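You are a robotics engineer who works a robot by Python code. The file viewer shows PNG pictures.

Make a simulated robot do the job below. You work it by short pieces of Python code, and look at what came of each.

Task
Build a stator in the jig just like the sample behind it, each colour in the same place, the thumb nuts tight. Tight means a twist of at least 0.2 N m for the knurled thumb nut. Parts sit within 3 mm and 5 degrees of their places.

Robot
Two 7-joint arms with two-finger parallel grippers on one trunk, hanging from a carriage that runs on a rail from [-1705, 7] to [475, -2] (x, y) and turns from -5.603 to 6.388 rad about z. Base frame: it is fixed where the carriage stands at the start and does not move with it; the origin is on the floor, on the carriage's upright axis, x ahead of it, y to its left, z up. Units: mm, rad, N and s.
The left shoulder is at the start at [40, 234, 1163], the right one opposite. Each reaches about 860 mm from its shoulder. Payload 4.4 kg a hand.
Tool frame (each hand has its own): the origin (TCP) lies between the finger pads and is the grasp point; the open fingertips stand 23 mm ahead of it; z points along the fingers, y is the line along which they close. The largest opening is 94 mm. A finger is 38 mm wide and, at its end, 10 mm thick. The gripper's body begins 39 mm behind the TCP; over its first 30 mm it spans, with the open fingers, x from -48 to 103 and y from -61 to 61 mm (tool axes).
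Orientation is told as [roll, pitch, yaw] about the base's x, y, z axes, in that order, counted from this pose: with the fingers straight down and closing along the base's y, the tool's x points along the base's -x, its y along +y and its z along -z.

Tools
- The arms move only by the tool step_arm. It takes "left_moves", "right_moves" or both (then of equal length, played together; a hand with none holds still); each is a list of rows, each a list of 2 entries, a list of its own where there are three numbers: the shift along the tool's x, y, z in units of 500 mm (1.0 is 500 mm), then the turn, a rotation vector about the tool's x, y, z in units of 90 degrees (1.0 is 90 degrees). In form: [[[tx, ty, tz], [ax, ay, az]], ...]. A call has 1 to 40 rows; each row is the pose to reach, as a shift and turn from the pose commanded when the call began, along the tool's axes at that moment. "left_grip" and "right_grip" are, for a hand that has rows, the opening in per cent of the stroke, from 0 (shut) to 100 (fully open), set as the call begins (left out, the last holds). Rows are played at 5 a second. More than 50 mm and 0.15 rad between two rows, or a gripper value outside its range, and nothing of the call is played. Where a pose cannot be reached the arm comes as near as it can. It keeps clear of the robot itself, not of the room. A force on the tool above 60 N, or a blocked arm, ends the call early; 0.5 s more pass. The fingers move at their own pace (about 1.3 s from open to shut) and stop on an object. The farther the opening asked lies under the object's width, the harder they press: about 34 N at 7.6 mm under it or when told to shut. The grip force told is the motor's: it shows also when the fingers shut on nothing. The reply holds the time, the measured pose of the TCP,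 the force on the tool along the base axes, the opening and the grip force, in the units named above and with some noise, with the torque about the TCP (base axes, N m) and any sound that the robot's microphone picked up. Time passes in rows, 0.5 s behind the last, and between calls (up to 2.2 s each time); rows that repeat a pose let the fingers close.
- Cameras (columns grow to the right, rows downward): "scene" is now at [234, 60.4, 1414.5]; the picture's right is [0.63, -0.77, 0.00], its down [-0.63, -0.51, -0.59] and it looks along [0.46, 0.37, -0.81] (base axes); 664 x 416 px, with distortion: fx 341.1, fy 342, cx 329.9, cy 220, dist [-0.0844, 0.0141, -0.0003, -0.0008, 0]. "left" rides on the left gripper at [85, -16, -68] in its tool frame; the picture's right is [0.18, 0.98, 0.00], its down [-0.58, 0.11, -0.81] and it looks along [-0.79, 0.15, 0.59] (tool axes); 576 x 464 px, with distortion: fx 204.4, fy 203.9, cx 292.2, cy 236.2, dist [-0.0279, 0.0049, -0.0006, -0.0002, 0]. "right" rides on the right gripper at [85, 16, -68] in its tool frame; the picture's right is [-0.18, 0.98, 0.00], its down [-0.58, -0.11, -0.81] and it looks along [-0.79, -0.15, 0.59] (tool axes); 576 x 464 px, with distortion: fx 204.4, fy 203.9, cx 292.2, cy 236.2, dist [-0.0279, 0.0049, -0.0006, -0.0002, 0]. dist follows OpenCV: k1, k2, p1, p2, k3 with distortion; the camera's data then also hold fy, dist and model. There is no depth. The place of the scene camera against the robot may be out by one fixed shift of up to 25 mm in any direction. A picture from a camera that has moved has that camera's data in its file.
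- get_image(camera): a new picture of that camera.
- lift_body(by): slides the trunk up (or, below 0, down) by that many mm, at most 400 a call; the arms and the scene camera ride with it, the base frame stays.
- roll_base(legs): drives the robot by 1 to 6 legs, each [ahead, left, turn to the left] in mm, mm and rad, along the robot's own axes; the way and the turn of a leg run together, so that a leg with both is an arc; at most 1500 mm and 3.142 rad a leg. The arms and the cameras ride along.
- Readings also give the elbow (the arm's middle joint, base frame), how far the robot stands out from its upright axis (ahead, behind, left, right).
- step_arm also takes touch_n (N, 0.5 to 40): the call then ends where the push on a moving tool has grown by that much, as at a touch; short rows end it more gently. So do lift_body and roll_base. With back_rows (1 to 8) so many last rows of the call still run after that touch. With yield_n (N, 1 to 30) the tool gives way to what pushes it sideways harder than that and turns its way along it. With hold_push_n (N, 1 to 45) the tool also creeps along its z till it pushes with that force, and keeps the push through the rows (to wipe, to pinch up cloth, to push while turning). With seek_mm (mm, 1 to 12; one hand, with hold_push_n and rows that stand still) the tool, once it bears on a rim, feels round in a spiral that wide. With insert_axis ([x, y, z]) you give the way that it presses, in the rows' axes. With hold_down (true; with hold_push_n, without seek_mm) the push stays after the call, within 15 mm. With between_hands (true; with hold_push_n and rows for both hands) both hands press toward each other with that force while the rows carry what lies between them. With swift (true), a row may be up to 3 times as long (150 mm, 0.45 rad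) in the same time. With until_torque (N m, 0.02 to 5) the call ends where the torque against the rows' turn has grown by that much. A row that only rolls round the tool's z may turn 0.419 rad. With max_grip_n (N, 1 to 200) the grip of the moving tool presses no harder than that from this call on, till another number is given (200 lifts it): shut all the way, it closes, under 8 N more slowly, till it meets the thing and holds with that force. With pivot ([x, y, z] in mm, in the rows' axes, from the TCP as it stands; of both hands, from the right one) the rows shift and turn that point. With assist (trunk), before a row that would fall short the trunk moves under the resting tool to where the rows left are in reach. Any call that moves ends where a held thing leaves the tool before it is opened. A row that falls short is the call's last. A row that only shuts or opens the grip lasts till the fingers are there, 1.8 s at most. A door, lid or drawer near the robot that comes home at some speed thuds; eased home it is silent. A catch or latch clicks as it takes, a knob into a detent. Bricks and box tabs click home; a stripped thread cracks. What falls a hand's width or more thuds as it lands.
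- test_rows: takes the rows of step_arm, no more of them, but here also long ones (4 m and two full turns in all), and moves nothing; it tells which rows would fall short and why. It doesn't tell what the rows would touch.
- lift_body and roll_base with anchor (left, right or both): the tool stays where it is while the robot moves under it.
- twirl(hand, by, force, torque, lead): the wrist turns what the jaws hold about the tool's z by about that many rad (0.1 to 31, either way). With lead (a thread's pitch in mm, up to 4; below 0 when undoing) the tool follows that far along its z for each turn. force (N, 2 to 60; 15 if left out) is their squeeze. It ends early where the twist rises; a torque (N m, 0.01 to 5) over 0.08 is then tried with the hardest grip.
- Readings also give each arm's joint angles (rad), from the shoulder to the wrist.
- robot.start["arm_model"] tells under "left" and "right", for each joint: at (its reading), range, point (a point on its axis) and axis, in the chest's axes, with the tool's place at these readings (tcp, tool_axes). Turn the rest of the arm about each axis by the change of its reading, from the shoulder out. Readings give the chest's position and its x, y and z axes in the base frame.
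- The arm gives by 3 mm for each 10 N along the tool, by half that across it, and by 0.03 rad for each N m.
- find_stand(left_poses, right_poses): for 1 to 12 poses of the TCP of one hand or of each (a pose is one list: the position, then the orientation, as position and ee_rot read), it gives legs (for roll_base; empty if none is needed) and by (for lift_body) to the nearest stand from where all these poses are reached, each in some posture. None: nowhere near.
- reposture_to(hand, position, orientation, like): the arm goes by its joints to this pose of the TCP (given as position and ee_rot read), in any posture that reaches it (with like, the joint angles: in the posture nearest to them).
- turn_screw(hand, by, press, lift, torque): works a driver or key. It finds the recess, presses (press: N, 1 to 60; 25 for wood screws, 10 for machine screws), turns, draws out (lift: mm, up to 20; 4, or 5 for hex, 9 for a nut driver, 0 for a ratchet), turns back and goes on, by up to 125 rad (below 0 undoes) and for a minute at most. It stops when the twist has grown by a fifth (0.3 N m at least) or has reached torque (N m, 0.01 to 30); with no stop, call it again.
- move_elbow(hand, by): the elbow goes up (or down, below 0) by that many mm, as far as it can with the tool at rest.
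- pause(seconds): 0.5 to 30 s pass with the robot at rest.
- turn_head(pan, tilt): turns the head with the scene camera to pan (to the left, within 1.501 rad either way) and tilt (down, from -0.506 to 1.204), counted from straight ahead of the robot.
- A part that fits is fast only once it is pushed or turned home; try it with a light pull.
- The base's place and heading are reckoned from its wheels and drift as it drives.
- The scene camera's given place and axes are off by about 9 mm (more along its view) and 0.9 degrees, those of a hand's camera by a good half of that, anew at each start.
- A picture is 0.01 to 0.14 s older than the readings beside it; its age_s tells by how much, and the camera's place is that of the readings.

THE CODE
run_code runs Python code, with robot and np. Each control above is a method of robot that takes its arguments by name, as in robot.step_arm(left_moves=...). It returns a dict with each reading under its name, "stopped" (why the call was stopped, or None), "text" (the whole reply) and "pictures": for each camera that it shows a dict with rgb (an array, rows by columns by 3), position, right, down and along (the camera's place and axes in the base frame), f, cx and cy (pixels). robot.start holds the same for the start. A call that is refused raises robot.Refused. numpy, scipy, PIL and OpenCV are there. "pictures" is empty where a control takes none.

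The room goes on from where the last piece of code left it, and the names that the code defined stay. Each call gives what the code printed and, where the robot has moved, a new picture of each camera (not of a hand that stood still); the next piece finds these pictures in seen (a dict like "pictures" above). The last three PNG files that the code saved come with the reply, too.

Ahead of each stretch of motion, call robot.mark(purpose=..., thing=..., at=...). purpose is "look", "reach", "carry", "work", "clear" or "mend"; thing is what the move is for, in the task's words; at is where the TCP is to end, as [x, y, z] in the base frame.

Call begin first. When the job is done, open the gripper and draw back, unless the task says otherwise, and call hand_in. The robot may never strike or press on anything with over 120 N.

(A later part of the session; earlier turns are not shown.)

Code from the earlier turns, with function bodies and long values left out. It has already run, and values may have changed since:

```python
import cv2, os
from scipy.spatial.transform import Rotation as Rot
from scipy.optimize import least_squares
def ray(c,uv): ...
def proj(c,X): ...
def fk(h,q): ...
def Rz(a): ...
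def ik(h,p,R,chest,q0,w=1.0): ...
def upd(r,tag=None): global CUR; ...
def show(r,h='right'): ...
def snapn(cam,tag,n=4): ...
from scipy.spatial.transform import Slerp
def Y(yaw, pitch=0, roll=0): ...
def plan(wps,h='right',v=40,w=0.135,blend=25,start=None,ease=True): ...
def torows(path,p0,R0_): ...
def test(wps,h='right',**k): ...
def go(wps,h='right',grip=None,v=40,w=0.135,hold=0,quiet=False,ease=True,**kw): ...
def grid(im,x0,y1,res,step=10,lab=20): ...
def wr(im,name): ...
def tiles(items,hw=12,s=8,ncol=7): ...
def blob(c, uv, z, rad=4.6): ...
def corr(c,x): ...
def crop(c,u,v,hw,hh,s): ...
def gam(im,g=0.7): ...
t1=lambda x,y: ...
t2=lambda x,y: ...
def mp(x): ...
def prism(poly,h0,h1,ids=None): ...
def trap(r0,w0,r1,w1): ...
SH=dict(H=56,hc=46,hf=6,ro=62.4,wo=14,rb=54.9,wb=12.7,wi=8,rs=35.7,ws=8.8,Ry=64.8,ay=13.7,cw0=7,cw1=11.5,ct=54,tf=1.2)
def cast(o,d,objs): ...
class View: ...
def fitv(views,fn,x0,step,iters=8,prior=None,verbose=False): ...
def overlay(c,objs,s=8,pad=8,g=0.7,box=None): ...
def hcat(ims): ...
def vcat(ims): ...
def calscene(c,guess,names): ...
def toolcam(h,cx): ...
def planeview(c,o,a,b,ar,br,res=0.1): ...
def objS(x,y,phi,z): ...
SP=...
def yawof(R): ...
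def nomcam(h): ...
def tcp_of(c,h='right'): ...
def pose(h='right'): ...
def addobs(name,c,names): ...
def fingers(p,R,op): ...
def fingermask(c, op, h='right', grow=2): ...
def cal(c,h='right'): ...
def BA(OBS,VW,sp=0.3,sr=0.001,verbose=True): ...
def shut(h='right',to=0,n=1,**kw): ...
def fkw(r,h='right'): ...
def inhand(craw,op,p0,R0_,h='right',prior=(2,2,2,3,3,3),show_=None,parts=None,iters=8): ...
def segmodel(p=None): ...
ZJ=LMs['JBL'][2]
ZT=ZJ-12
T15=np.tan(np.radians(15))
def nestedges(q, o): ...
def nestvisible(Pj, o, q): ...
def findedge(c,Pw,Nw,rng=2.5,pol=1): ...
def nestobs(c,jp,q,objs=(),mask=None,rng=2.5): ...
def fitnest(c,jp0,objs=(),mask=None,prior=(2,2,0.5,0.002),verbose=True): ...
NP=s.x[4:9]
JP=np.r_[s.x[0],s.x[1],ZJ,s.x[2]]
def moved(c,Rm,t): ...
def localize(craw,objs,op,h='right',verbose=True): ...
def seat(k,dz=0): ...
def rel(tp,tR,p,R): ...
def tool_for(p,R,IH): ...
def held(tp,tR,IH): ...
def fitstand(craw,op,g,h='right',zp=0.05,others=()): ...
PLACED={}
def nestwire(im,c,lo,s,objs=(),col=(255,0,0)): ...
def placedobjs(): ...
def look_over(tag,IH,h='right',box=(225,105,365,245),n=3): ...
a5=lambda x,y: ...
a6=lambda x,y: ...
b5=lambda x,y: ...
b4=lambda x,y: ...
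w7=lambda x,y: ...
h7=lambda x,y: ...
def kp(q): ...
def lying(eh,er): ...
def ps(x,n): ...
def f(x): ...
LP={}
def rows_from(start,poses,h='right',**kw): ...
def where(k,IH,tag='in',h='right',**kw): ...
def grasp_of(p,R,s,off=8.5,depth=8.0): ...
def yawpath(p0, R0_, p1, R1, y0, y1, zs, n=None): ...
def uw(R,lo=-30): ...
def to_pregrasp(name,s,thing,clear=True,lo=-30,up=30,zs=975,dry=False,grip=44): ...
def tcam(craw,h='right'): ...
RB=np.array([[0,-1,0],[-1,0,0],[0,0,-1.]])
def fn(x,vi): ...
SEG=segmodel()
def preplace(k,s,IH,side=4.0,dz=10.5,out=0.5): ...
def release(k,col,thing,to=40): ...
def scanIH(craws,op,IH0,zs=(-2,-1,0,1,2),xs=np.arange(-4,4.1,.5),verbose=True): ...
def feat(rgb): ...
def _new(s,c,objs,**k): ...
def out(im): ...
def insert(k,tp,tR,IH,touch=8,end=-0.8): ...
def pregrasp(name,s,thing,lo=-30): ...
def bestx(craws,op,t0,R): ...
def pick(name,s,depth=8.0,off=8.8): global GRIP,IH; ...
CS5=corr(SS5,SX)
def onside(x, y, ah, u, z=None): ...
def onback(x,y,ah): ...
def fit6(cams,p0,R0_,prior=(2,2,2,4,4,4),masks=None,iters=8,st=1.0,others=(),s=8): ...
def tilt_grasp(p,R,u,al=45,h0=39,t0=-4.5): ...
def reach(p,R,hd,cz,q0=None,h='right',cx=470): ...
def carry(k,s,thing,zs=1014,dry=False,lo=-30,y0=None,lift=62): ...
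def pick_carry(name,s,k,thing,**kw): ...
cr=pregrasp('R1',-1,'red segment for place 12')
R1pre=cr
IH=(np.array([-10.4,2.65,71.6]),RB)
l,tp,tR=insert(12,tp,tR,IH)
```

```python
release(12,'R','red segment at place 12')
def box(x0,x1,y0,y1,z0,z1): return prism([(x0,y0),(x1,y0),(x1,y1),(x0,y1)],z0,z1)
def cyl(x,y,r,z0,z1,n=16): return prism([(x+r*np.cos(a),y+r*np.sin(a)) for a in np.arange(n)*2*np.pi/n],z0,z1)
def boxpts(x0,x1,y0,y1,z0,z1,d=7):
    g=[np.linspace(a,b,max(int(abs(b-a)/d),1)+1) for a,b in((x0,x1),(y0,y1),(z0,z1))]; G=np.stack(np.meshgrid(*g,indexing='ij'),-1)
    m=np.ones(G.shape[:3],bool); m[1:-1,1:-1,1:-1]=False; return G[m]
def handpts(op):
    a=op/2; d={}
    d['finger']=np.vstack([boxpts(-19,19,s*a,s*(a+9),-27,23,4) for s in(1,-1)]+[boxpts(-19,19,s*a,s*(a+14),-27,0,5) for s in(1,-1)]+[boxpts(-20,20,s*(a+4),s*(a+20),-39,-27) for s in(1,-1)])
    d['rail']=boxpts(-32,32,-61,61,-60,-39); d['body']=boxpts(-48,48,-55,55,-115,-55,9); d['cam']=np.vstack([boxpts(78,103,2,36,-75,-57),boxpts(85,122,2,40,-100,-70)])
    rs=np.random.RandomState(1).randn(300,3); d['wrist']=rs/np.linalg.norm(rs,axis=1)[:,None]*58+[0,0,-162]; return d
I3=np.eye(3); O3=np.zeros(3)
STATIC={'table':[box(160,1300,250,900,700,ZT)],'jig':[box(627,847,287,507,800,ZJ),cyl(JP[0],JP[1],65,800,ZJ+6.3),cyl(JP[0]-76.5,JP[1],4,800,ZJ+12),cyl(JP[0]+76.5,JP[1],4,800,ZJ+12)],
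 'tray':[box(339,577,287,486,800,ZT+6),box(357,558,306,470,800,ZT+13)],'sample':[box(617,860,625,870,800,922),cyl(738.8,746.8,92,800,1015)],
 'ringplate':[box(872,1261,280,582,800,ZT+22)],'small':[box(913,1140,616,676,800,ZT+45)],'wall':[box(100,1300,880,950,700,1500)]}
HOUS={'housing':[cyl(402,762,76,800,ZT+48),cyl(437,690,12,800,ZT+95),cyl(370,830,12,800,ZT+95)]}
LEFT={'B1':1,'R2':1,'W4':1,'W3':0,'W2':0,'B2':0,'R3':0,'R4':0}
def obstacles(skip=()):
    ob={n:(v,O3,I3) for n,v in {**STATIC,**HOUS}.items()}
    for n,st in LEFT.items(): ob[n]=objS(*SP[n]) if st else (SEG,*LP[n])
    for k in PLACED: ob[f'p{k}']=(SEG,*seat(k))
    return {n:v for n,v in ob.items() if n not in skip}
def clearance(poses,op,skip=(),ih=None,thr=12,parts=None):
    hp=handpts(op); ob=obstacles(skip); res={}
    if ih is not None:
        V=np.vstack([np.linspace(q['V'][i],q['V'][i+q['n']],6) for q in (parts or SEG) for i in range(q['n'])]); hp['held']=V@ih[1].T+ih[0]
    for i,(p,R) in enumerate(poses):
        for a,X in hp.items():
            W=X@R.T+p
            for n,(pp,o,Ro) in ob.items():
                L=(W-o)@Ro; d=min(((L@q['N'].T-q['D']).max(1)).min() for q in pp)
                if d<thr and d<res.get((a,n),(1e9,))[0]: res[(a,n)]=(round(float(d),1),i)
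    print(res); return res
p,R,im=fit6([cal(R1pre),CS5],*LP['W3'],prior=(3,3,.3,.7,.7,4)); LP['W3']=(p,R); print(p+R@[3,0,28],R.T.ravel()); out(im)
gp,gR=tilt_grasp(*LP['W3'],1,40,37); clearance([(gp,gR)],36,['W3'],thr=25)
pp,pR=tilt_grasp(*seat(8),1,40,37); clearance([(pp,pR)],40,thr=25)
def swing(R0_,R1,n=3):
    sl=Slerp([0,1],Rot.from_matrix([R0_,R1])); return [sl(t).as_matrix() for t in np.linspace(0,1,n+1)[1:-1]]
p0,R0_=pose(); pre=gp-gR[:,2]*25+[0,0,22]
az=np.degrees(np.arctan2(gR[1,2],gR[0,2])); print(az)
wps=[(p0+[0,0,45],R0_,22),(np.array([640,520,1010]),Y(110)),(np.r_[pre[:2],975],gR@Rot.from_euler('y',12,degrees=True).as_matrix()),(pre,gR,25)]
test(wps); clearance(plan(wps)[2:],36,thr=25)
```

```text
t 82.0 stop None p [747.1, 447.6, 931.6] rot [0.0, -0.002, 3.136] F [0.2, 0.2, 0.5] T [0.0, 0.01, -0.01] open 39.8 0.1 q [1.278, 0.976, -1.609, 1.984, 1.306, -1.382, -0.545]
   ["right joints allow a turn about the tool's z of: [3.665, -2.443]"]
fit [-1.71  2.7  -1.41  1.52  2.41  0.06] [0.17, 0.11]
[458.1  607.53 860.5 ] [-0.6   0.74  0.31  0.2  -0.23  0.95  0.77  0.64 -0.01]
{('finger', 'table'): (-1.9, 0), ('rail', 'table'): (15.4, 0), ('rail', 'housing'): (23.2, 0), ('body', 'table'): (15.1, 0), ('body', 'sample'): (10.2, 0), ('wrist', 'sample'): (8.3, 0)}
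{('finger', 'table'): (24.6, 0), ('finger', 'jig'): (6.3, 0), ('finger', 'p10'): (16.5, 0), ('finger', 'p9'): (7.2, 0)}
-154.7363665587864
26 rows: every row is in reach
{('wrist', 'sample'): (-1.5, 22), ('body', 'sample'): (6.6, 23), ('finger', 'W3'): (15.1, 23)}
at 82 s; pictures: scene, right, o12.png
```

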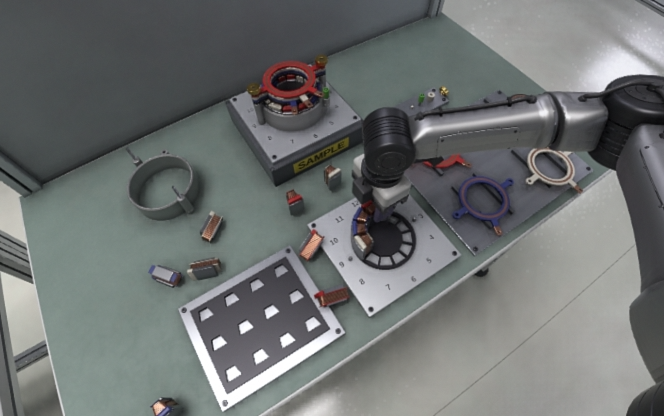

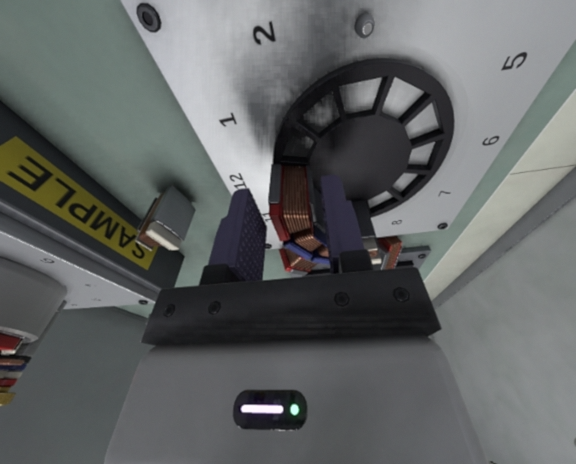

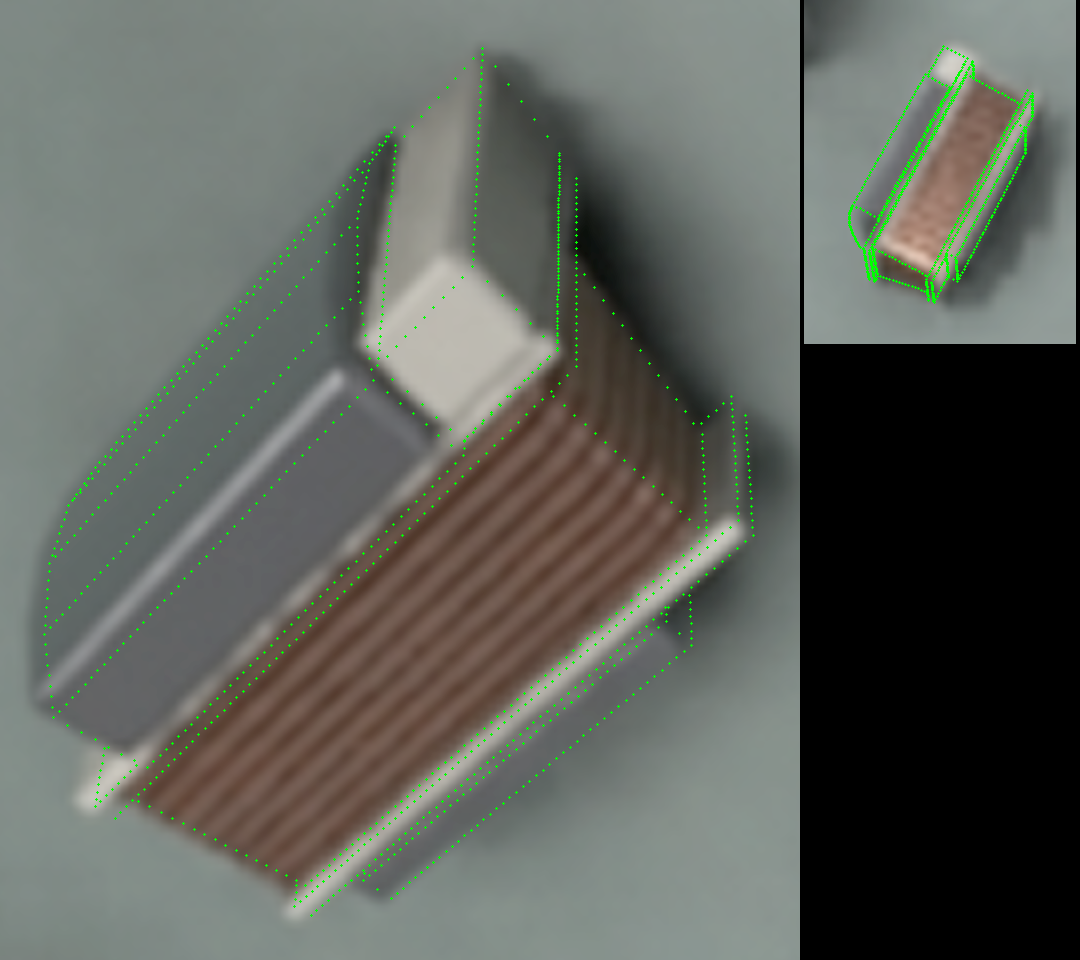

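```python
def fitside(cams,g,u,masks=None,st=1.,back=False,s=8,zp=.05):
    fn=lambda x,vi:[(SEG,*onside(x[0],x[1],x[2],u,x[3]))]
    vs=[View(c,fn(np.r_[g,ZT],0),pad=5,ss=2,mask=None if masks is None else masks[i]) for i,c in enumerate(cams)]
    x,sd=fitv(vs,fn,np.r_[g,ZT],np.array([.4,.4,1.2,.4])*st,iters=10,prior=[3,3,5,zp]); print('side',x,[round(v.cost,2) for v in vs])
    return x,hcat([overlay(c,fn(x,0),s,5) for c in cams])
x,im=fitside([cal(R1pre)],[458.5,606,40],1,st=1.5); out(im); W3x=x; LP['W3']=onside(*x[:3],1)
for al,h0 in((45,39),(48,40),(50,41)):
    print(al); gp,gR=tilt_grasp(*LP['W3'],1,al,h0,-3.5); clearance([(gp,gR),(gp-gR[:,2]*20+[0,0,28],gR)],35,['W3'],thr=28)
    pp,pR=tilt_grasp(*seat(8),1,al,h0,-3.5); clearance([(pp,pR)],38,thr=28)
```

```text
side [458.36 608.21  39.59 849.7 ] [0.1]
45
{('finger', 'table'): (2.0, 0), ('rail', 'table'): (26.5, 0), ('rail', 'housing'): (20.1, 0), ('body', 'sample'): (13.2, 0), ('wrist', 'sample'): (16.6, 1)}
{('finger', 'table'): (24.1, 0), ('finger', 'jig'): (5.8, 0), ('finger', 'p10'): (17.8, 0), ('finger', 'p9'): (6.8, 0), ('cam', 'table'): (19.0, 0), ('cam', 'jig'): (26.1, 0)}
48
{('finger', 'table'): (2.0, 0), ('rail', 'housing'): (20.1, 0), ('body', 'sample'): (14.6, 0), ('wrist', 'sample'): (25.6, 1)}
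{('finger', 'table'): (23.8, 0), ('finger', 'jig'): (5.5, 0), ('finger', 'p10'): (17.8, 0), ('finger', 'p9'): (6.8, 0), ('cam', 'table'): (14.9, 0), ('cam', 'jig'): (21.4, 0)}
50
{('finger', 'table'): (2.0, 0), ('rail', 'housing'): (20.1, 0), ('body', 'sample'): (15.5, 0)}
{('finger', 'table'): (23.9, 0), ('finger', 'jig'): (5.6, 0), ('finger', 'p10'): (17.8, 0), ('finger', 'p9'): (6.8, 0), ('cam', 'table'): (11.0, 0), ('cam', 'jig'): (19.7, 0)}
at 82 s; pictures: o13.png
```

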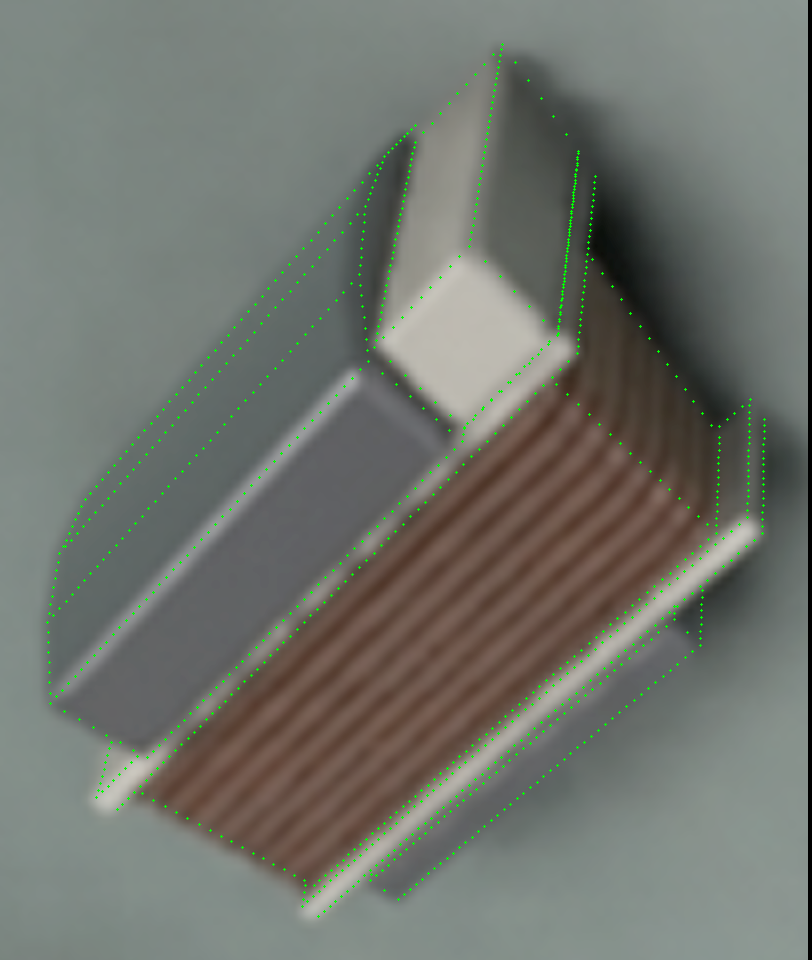

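```python
def slp(R0_,R1,t): return Slerp([0,1],Rot.from_matrix([R0_,R1]))(t).as_matrix()
AL,H0=46,40
gp,gR=tilt_grasp(*LP['W3'],1,AL,H0,-3.5); U=LP['W3'][1][:,1]; pre=gp+U*32
p0,R0_=pose()
w1=[(p0+[0,0,45],R0_,22),(np.array([610,530,1010]),Y(115)),(pre+[0,0,45],gR),(pre,gR,22)]
pp,pR=tilt_grasp(*seat(8,11),1,AL,H0,-3.5); pp=pp+seat(8)[1]@[0.5,5,0]
print(np.degrees(Rot.from_matrix(gR.T@pR).magnitude()))
w2=[(gp+U*20,gR,12),(gp+[0,0,75],gR,25),(np.array([560,450,1000]),slp(gR,pR,.5)),(pp+seat(8)[1]@[12,20,0]+[0,0,60],pR),(pp+seat(8)[1]@[3,5,0]+[0,0,15],pR,22),(pp,pR,15)]
def testlong(wps):
    p0,R0_=pose(); r=robot.test_rows(right_moves=torows([(w[0],w[1]) for w in wps],p0,R0_)); print(r['text'])
testlong(w1+[(gp,gR)]+w2)
clearance(plan(w1)[2:],35,thr=20); clearance(plan(w2,start=(gp,gR))[1:],29,['W3'],ih=rel(gp,gR,*LP['W3']),thr=20)
def track(path,q0,hd=89,cz=1234):
    q=np.array(q0,float); o=[]
    for p,R in path:
        q,e=ik('right',p,R,(np.array([471,-2,cz]),np.radians(hd)),q,w=3); o.append(np.r_[q,e,fk('right',q)[2][3][2]+cz])
    return np.array(o)
print(track(plan(w1+[(gp,gR)]+w2),CUR['right_joint angles'])[::4])
```

```text
106.88873923181589
right hand would fall short: row 9, 10 (row 9: joint 4 at its end (1 is at the shoulder); short by 64.0 mm and 0.314 rad; another posture of the arm reaches the last pose; with assist the robot looks for a place from which the rows are in reach)
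{('finger', 'W3'): (10.9, 22)}
{('finger', 'table'): (17.1, 0), ('body', 'sample'): (13.1, 0), ('held', 'table'): (14.0, 0), ('held', 'p9'): (5.5, 21), ('finger', 'p9'): (8.9, 21), ('held', 'jig'): (4.7, 21), ('finger', 'jig'): (17.4, 21)}
[[   1.29    0.98   -1.6     1.99    1.32   -1.39   -0.55    0.   1167.5 ]
 [   1.36    0.89   -1.55    1.96    1.39   -1.49   -0.22    0.01 1179.54]
 [   1.38    0.69   -1.51    1.81    1.41   -1.55    0.36    0.01 1176.01]
 [   1.36    0.51   -1.45    1.57    1.52   -1.57    0.78    0.   1164.76]
 [   1.28    0.37   -1.36    1.27    1.72   -1.53    1.02    0.   1135.89]
 [   1.2     0.24   -1.26    1.01    1.88   -1.42    1.27    0.   1107.42]
 [   1.11    0.12   -1.25    0.74    1.89   -1.36    1.17    0.02 1077.64]
 [   1.18    0.21   -1.24    0.95    1.89   -1.37    1.32    0.01 1100.38]
 [   1.19    0.53   -1.33    1.66    1.57   -1.24    1.41    0.01 1113.73]
 [   1.19    0.79   -1.41    2.19    1.15   -1.21    1.4     0.01 1131.8 ]
 [   1.06    1.14   -1.52    2.51    0.6    -1.06    1.18    7.8  1144.23]
 [   0.84    1.29   -1.59    2.5     0.12   -0.84    1.14    0.01 1144.81]]
at 82 s; pictures: scene
```

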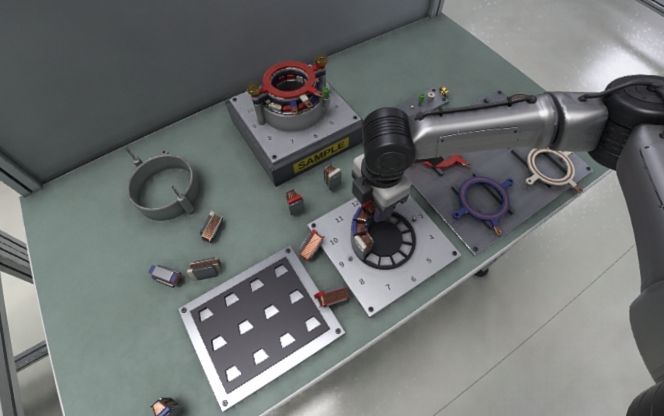

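```python
g2=gp+U*15+[0,0,80]
w2=[(np.array([560,450,1000]),slp(gR,pR,.5)),(pp+seat(8)[1]@[12,20,0]+[0,0,60],pR),(pp+seat(8)[1]@[3,5,0]+[0,0,15],pR,22),(pp,pR,15)]
print(track(plan(w2,start=(g2,gR)),[1.11,0.12,-1.25,0.74,1.89,-1.36,1.17],cz=1314)[::3])
test(w1)
robot.mark(purpose='mend',thing='fallen white segment',at=list(gp))
go(w1,grip=37)
W3p=snapn('right','W3pre2',3); c=cal(W3p)
x,im=fitside([c],W3x[:3],1,[fingermask(c,37,grow=1)]); out(im); print(pose()[0]-pre)
```

```text
[[   1.11    0.18   -1.26    0.86    1.87   -1.33    1.21    0.02 1156.09]
 [   1.09    0.44   -1.35    1.44    1.61   -1.18    1.3     0.01 1156.92]
 [   1.08    0.64   -1.43    1.88    1.26   -1.11    1.37    0.01 1168.4 ]
 [   1.02    0.85   -1.51    2.2     0.84   -1.07    1.34    0.01 1174.97]
 [   0.88    1.1    -1.59    2.4     0.34   -0.96    1.23    0.01 1187.31]
 [   0.72    1.23   -1.63    2.38   -0.09   -0.78    1.24    0.01 1195.38]
 [   0.68    1.16   -1.62    2.25   -0.15   -0.72    1.27    0.   1175.15]]
25 rows: every row is in reach
t 87.6 stop None p [478.4, 606.2, 917.2] rot [0.352, 0.733, 0.936] F [-1.2, -0.3, -0.6] T [-0.04, 0.01, -0.03] open 37.0 0.1 q [1.114, 0.168, -1.22, 0.846, 1.866, -1.368, 1.25]
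   ["right joints allow a turn about the tool's z of: [1.745, -4.189]"]
side [458.07 606.78  39.4  849.7 ] [0.19]
[-0.1  -0.73 -1.22]
at 88 s; pictures: scene, right, o14.png
```

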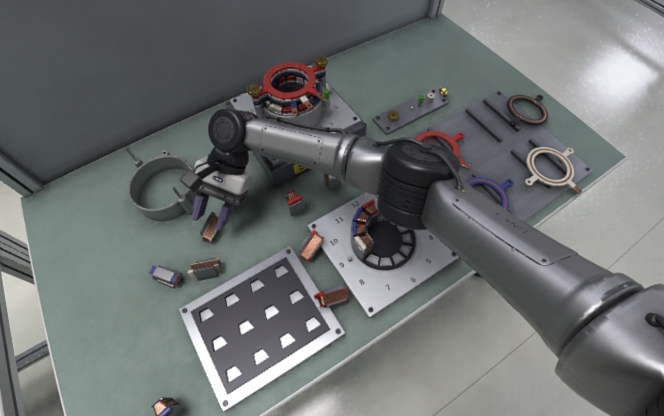

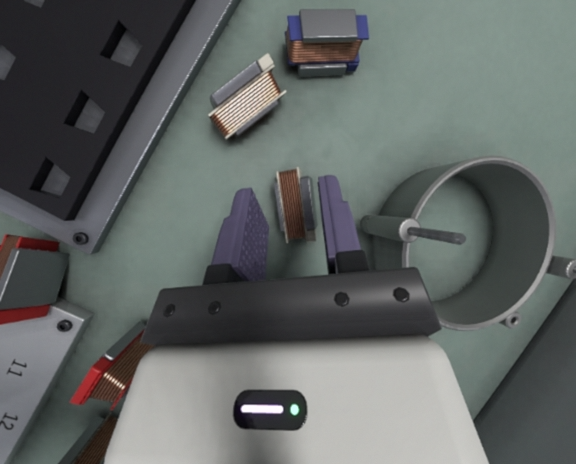

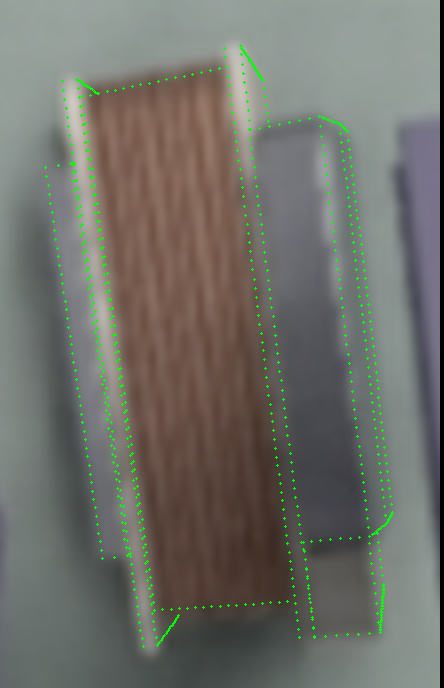

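```python
W3x=x; LP['W3']=onside(*x[:3],1)
gp,gR=tilt_grasp(*LP['W3'],1,AL,H0,-4.5)
r=go([(gp,gR)],v=10,touch_n=6); print(gR.T@(pose()[0]-gp))
r=shut()
GRIP=snapn('right','W3grip2',4); tp,tR=tcp_of(GRIP); print(LP['W3'][1].T@(tp-gp))
IHn=rel(gp,gR,*LP['W3']); IHr=rel(tp,tR,*LP['W3']); print(IHn[0],IHr[0])
out(overlay(tcam(GRIP),[(SEG,*IHr)],9,box=(245,150,345,275)))
```

```text
t 89.5 stop None p [472.9, 610.7, 885.4] rot [0.352, 0.733, 0.936] F [0.5, 0.0, 0.1] T [-0.01, 0.0, 0.01] open 37.0 0.0 q [1.096, 0.091, -1.215, 0.679, 1.855, -1.37, 1.143]
   ["right joints allow a turn about the tool's z of: [1.92, -4.014]"]
[-0.72 -1.35  0.2 ]
t 90.0 stop None p [473.1, 610.4, 885.2] rot [0.352, 0.734, 0.928] F [-0.1, 0.4, -0.1] T [0.0, -0.01, 0.01] open 29.1 33.5 q [1.093, 0.096, -1.213, 0.693, 1.854, -1.361, 1.155]
   ["right joints allow a turn about the tool's z of: [1.92, -4.014]"]
[-1.25 -0.14  0.34]
[12.9  -3.   47.55] [13.36 -1.79 47.65]
at 90 s; pictures: scene, right, o15.png
```

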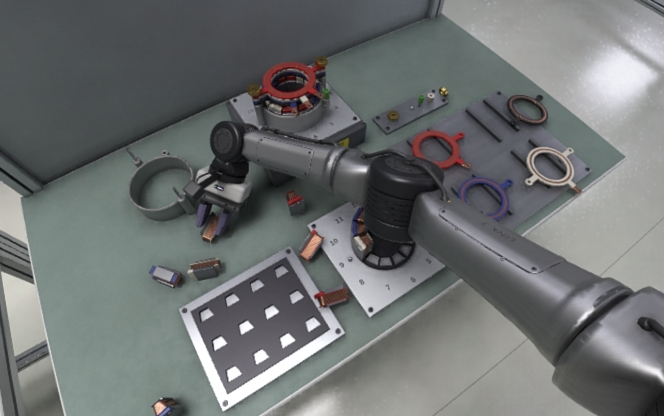

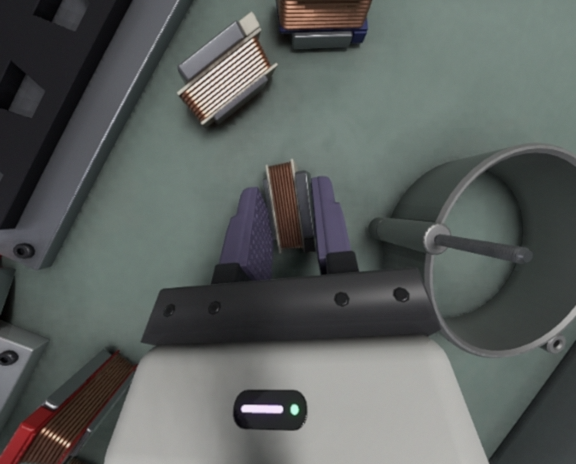

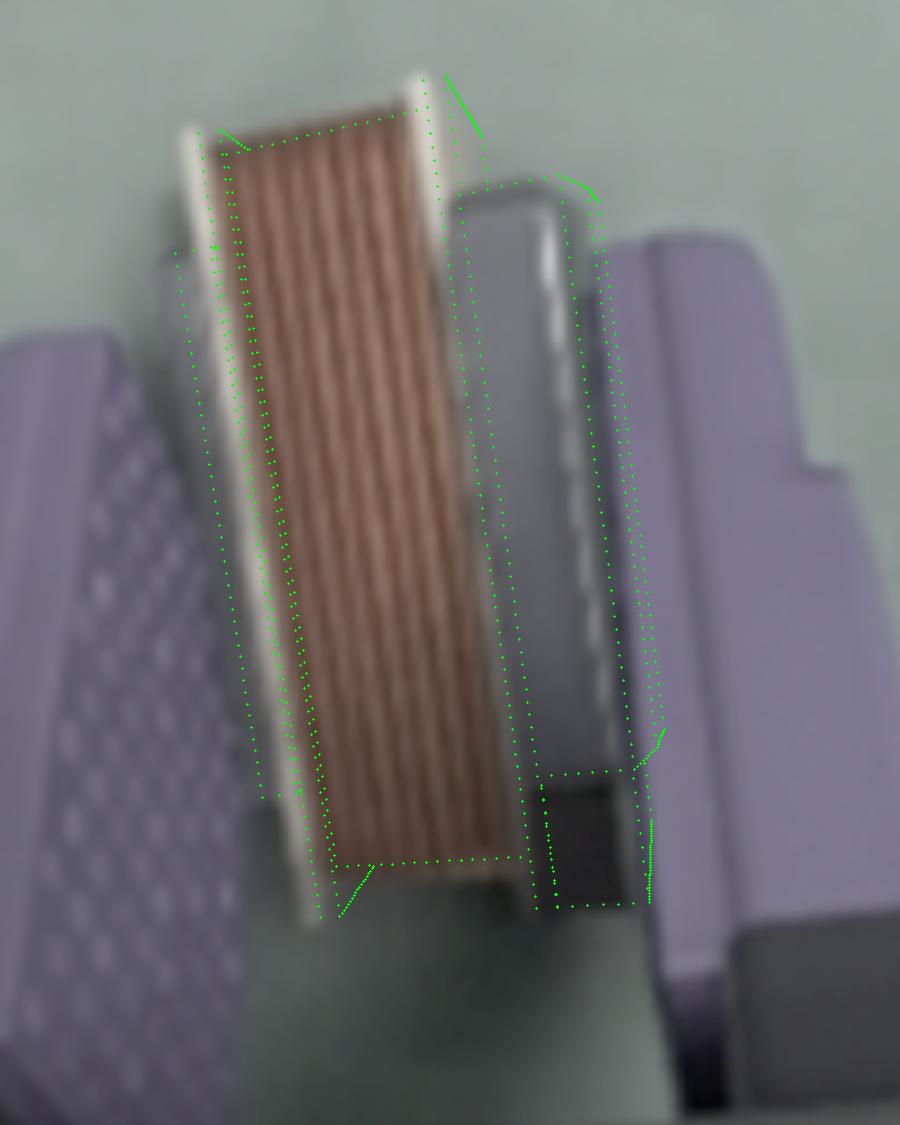

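```python
LEFT.pop('W3'); SH.update(H=56.8,hc=47.1,hf=8.1,ct=53.3,cb=1.0); SEG=segmodel()
clearance([(tp+[0,0,z],tR) for z in range(10,90,10)],29,thr=22)
def fitIH(craws,op,IH0,prior=(1,1,.3,1,1,3),iters=8,s=9):
    # free fit in the segment's own axes: r, t, h shifts and turns
    cs=[tcam(c) for c in craws]; piv=np.array([3.,0,36])
    def fn(x,vi):
        R=IH0[1]@Rot.from_rotvec(np.radians(x[3:])).as_matrix(); return [(SEG,IH0[0]+IH0[1]@(x[:3]+piv)-R@piv,R)]
    vs=[View(c,fn(np.zeros(6),0),pad=5,ss=2,bg=8,mask=fingermask(c,op,grow=1)) for c in cs]
    x,sd=fitv(vs,fn,np.zeros(6),[.35,.6,.35,1,1,1.5],iters=iters,prior=prior); print('IHfit',x,'sd',sd,[round(v.cost,2) for v in vs])
    o=fn(x,0); return (o[0][1],o[0][2]),hcat([overlay(c,o,s,8) for c in cs])
IHg,im0=fitIH([GRIP],29.1,IHn,prior=(1,.3,1,.5,1,3))
robot.mark(purpose='carry',thing='white segment to place 8',at=list(tool_for(*seat(8),IHg)[0]))
r=upd(robot.lift_body(by=80)); show(r)
UP=snapn('right','W3up',4); IHu,im1=fitIH([UP],29.1,IHg,prior=(1,.3,1,2,1,3)); out(hcat([im0,im1]))
```

```text
{('finger', 'table'): (11.4, 0), ('body', 'sample'): (12.5, 0)}
IHfit [ 0.01 -0.89 -0.44 -0.86  0.25  1.43] sd [0.08 0.17 0.07 0.33 0.11 0.42] [0.22]
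t 91.5 stop None p [472.7, 610.3, 966.5] rot [0.353, 0.733, 0.924] F [0.3, -0.8, -1.6] T [0.0, 0.0, 0.0] open 29.0 34.4 q [1.105, 0.098, -1.25, 0.689, 1.887, -1.349, 1.152]
IHfit [-0.07 -0.33  0.16 -1.22  0.24 -0.06] sd [0.09 0.18 0.08 0.41 0.12 0.43] [0.22]
at 92 s; pictures: scene, right, left, o16.png
```

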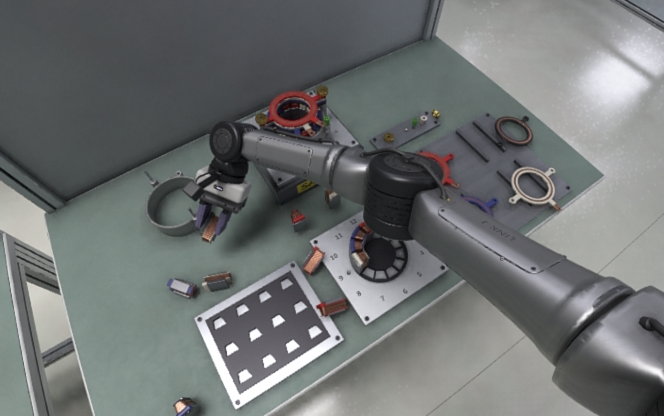

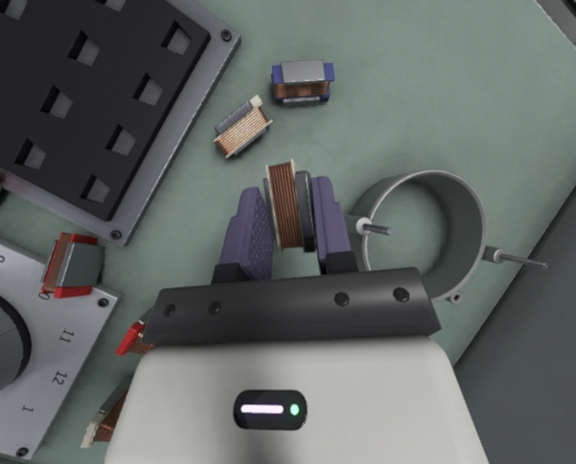

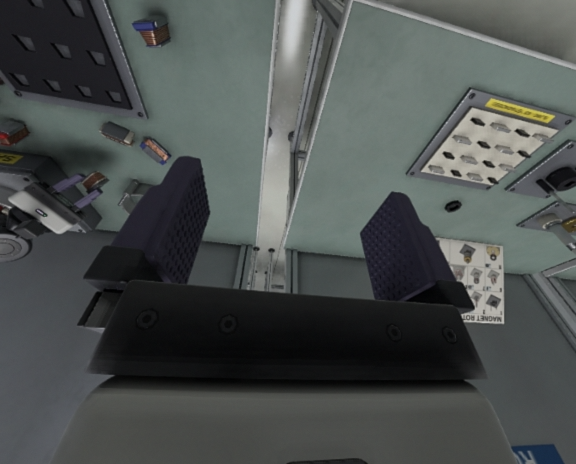

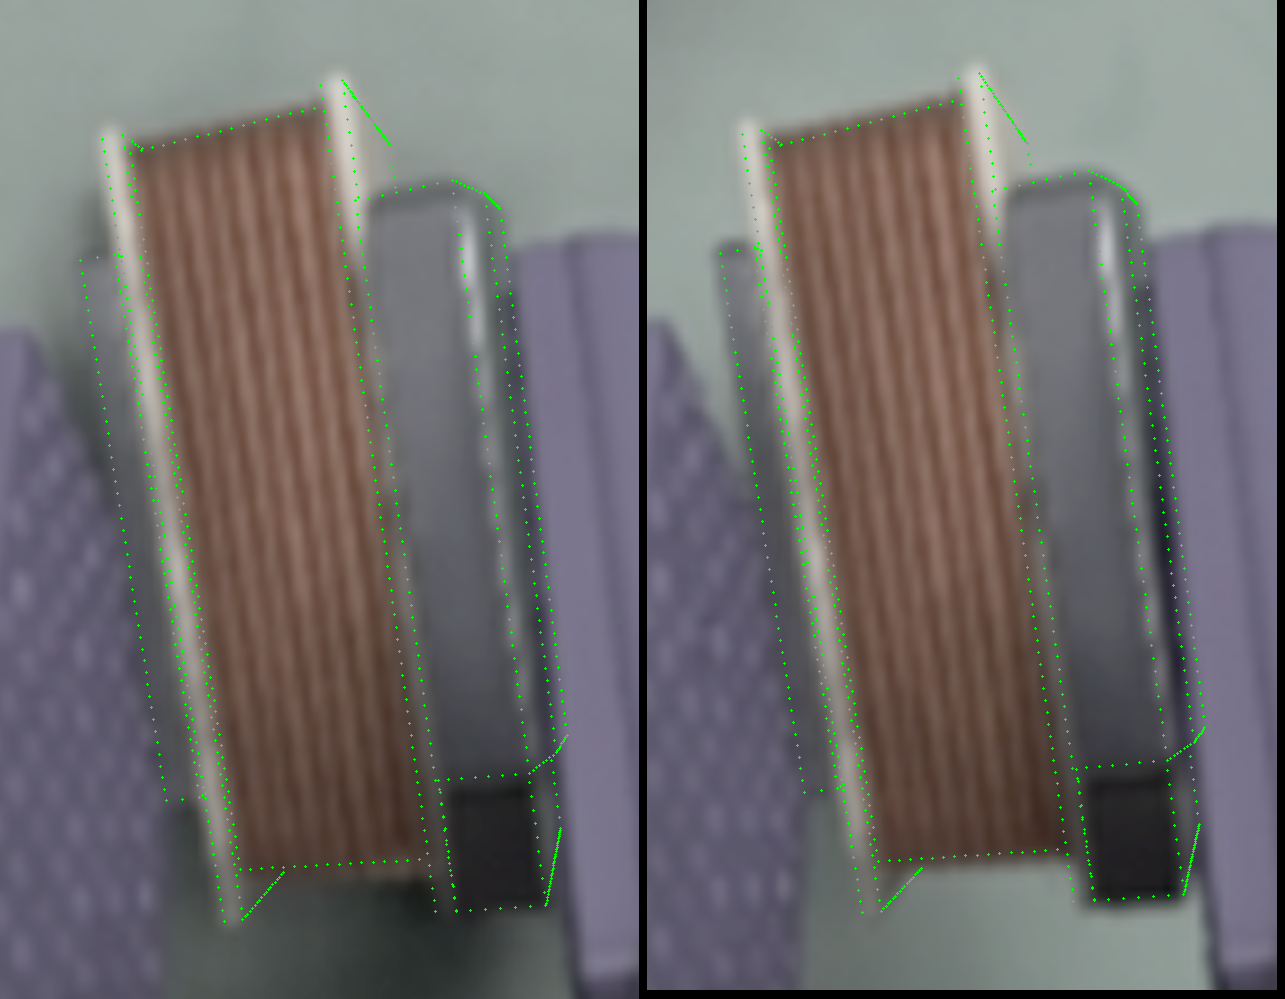

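```python
def tweak(IH0,x):
    piv=np.array([3.,0,36]); R=IH0[1]@Rot.from_rotvec(np.radians(x[3:])).as_matrix(); return IH0[0]+IH0[1]@(np.array(x[:3])+piv)-R@piv,R
IH=tweak(IHn,[0,-0.1,-0.4,0,0.25,1.0])
Rs=seat(8)[1]; pp,pR=preplace(8,1,IH,side=6,dz=11.5); p0,R0_=pose()
w2=[(p0+[0,-15,25],R0_,20),(np.array([560,450,1005]),slp(R0_,pR,.5)),(pp+Rs@[12,22,0]+[0,0,62],pR),(pp+Rs@[4,8,0]+[0,0,18],pR,20),(pp,pR,12)]
test(w2); c_=clearance(plan(w2),29,ih=IH,thr=20)
```

```text
21 rows: every row is in reach
{('held', 'p9'): (6.4, 20), ('finger', 'p9'): (9.3, 20), ('held', 'jig'): (5.2, 20), ('finger', 'jig'): (18.2, 20)}
at 92 s; pictures: scene
```

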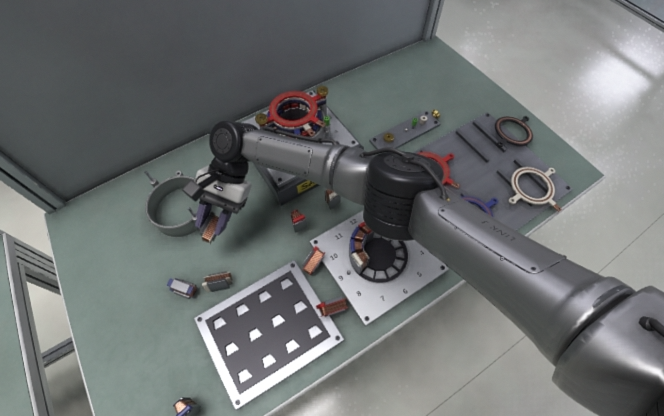

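```python
go(w2)
l,tp,tR,im=where(8,IH,box=(150,110,370,270)); out(cv2.resize(im,None,fx=.8,fy=.8,interpolation=cv2.INTER_AREA))
```

```text
t 96.1 stop None p [708.3, 347.0, 917.4] rot [0.015, -0.8, 2.066] F [0.4, -0.5, -1.7] T [-0.01, -0.02, 0.0] open 29.0 34.5 q [0.719, 1.159, -1.662, 2.255, -0.145, -0.73, 1.306]
   ["right joints allow a turn about the tool's z of: [3.84, -4.887]"]
nest [-0.54  0.48 -0.03] -0.2 n 89 rms 0.63
seg err [-1.18  5.28 11.73] [ 0.2  -0.37  0.16]
at 96 s; pictures: scene, right, o17.png
```

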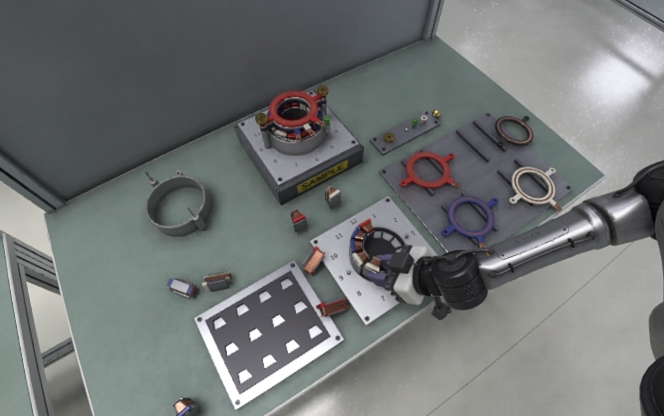

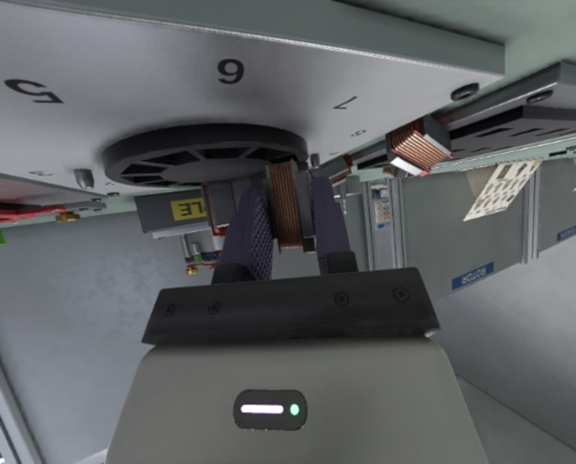

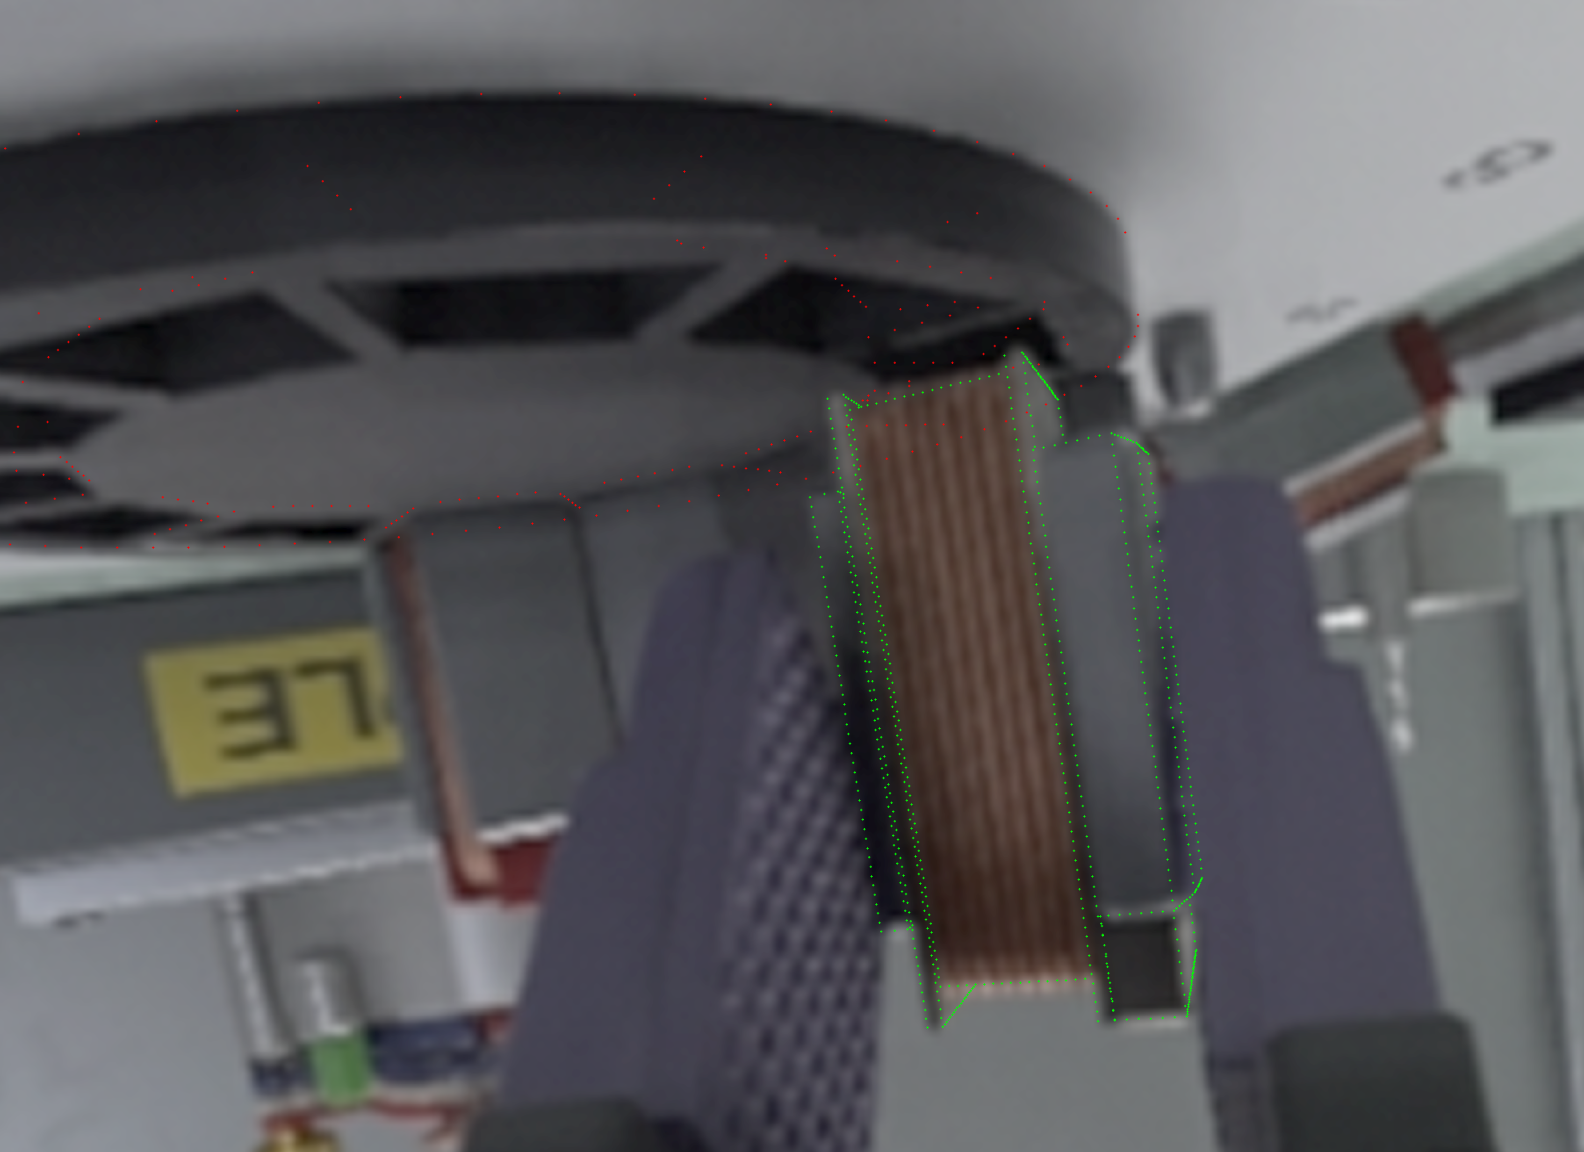

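```python
def nestedges_low(q,o):
    a0,a1,rib,dp,Ro=q; pts=[];nr=[]
    poly=np.array([[a0,-(a0*T15-rib/.966)],[a1,-(a1*T15-rib/.966)],[a1,a1*T15-rib/.966],[a0,a0*T15-rib/.966]])
    for k in range(12):
        Q=poly@Rz(k*np.pi/6)[:2,:2].T; cen=Q.mean(0)
        for i in range(4):
            a,b=Q[i],Q[(i+1)%4]; n=np.array([a[1]-b[1],b[0]-a[0]]); n/=np.linalg.norm(n); n*=-np.sign(n@(cen-a))
            for t in np.linspace(.2,.8,7): pts.append(np.r_[a+(b-a)*t,dp]); nr.append(np.r_[n,0])
    for a in np.radians(np.arange(0,360,3)):
        n=np.array([np.cos(a),np.sin(a)]); d=o[:2]-n*Ro; f=d@n/np.linalg.norm(d)
        if f>0.05: pts+=[np.r_[n*Ro,0],np.r_[n*Ro,dp]]; nr+=[np.r_[n,0],np.r_[-n,0]]
        elif f>-0.6: pts.append(np.r_[n*Ro,dp]); nr.append(np.r_[n,0])
    return np.array(pts),np.array(nr)
def localize_low(craw,objs,op,h='right'):
    c=cal(craw,h); mask=fingermask(c,op,h,4); x=np.r_[JP,0,0.,0]; x0=x.copy(); H,W=mask.shape
    def world(x,Pj): return Pj@(Rot.from_rotvec([x[4],x[5],0]).as_matrix()@Rz(x[3])).T+x[:3]
    o=Rz(JP[3]).T@(c['position']-JP[:3])
    q=lambda x:NP+np.array([-1,1,-1,0,0])*x[6]
    for rng in(2.5,1.5,1.2):
        Pj,Nj=nestedges_low(q(x),o); Pw=world(x,Pj); uv=proj(c,Pw); ok=(uv[:,0]>4)&(uv[:,0]<W-5)&(uv[:,1]>4)&(uv[:,1]<H-5)
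        ok&=mask[np.clip(uv[:,1].round().astype(int),0,H-1),np.clip(uv[:,0].round().astype(int),0,W-1)]>0
        for du in([0,0],[3,0],[-3,0],[0,3],[0,-3]): ok&=cast(np.array(c['position']),ray(c,uv+du),objs)[0]==0
        ok&=np.linalg.norm(Pw-c['position'],axis=1)<175
        e,nv,st=findedge(c,Pw,Nj@Rz(JP[3]).T,rng); ok&=st>5; w=np.minimum(st[ok]/18,1)
        f=lambda x:np.r_[((proj(c,world(x,nestedges_low(q(x),o)[0][ok]))-e[ok])*nv[ok]).sum(1)*w/0.5,(x-x0)/np.array([2,2,1,.002,.002,.002,.3])]
        s=least_squares(f,x,loss='soft_l1',x_scale=[1,1,1,.01,.01,.01,1]); x=s.x
    sd=np.sqrt(np.diag(np.linalg.inv(s.jac.T@s.jac)))
    print('nestlow',x[:3]-JP[:3],np.degrees(x[3:6]),round(x[6],2),'sd',sd[:3],'n',ok.sum(),'rms',round(np.sqrt(np.mean((s.fun[:-7]*.5)**2)),2))
    Rm=Rz(JP[3])@(Rot.from_rotvec([x[4],x[5],0]).as_matrix()@Rz(x[3])).T
    return moved(craw,Rm,JP[:3]-Rm@x[:3])
def where_low(k,IH,craw=None,box=(150,110,340,260)):
    craw=craw or snapn('right','low',5); op=CUR['right_opening']; objs=placedobjs()+[(SEG,*held(*tcp_of(craw),IH))]
    l=localize_low(craw,objs,op); tp,tR=tcp_of(l); c=cal(l); sp,sR=seat(k); hp,hR=held(tp,tR,IH)
    print('seg err',sR.T@(hp-sp),np.degrees(Rot.from_matrix(sR.T@hR).as_rotvec()))
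    im=overlay(c,placedobjs()+[(SEG,hp,hR)],8,box=box,g=.6); o=Rz(JP[3]).T@(c['position']-JP[:3])
    for u in (proj(c,nestedges_low(NP,o)[0]@Rz(JP[3]).T+JP[:3])-box[:2])*8: cv2.circle(im,(int(round(u[0])),int(round(u[1]))),1,(255,0,0),-1)
    out(im); return l,tp,tR
l,tp,tR=where_low(8,IH)
_=fitIH([l],29,IH,prior=(1,.05,1,.1,1,2))
```

```text
nestlow [-0.47  0.61  0.83] [ 1.1   0.94 -0.05] 0.16 sd [0.09 0.22 0.12] n 108 rms 0.39
seg err [-1.04  4.15 11.36] [ 0.98 -0.89 -1.15]
IHfit [ 0.31 -0.02 -0.28 -0.04  0.24  0.92] sd [0.08 0.05 0.07 0.1  0.12 0.42] [0.26]
at 96 s; pictures: o18.png
```

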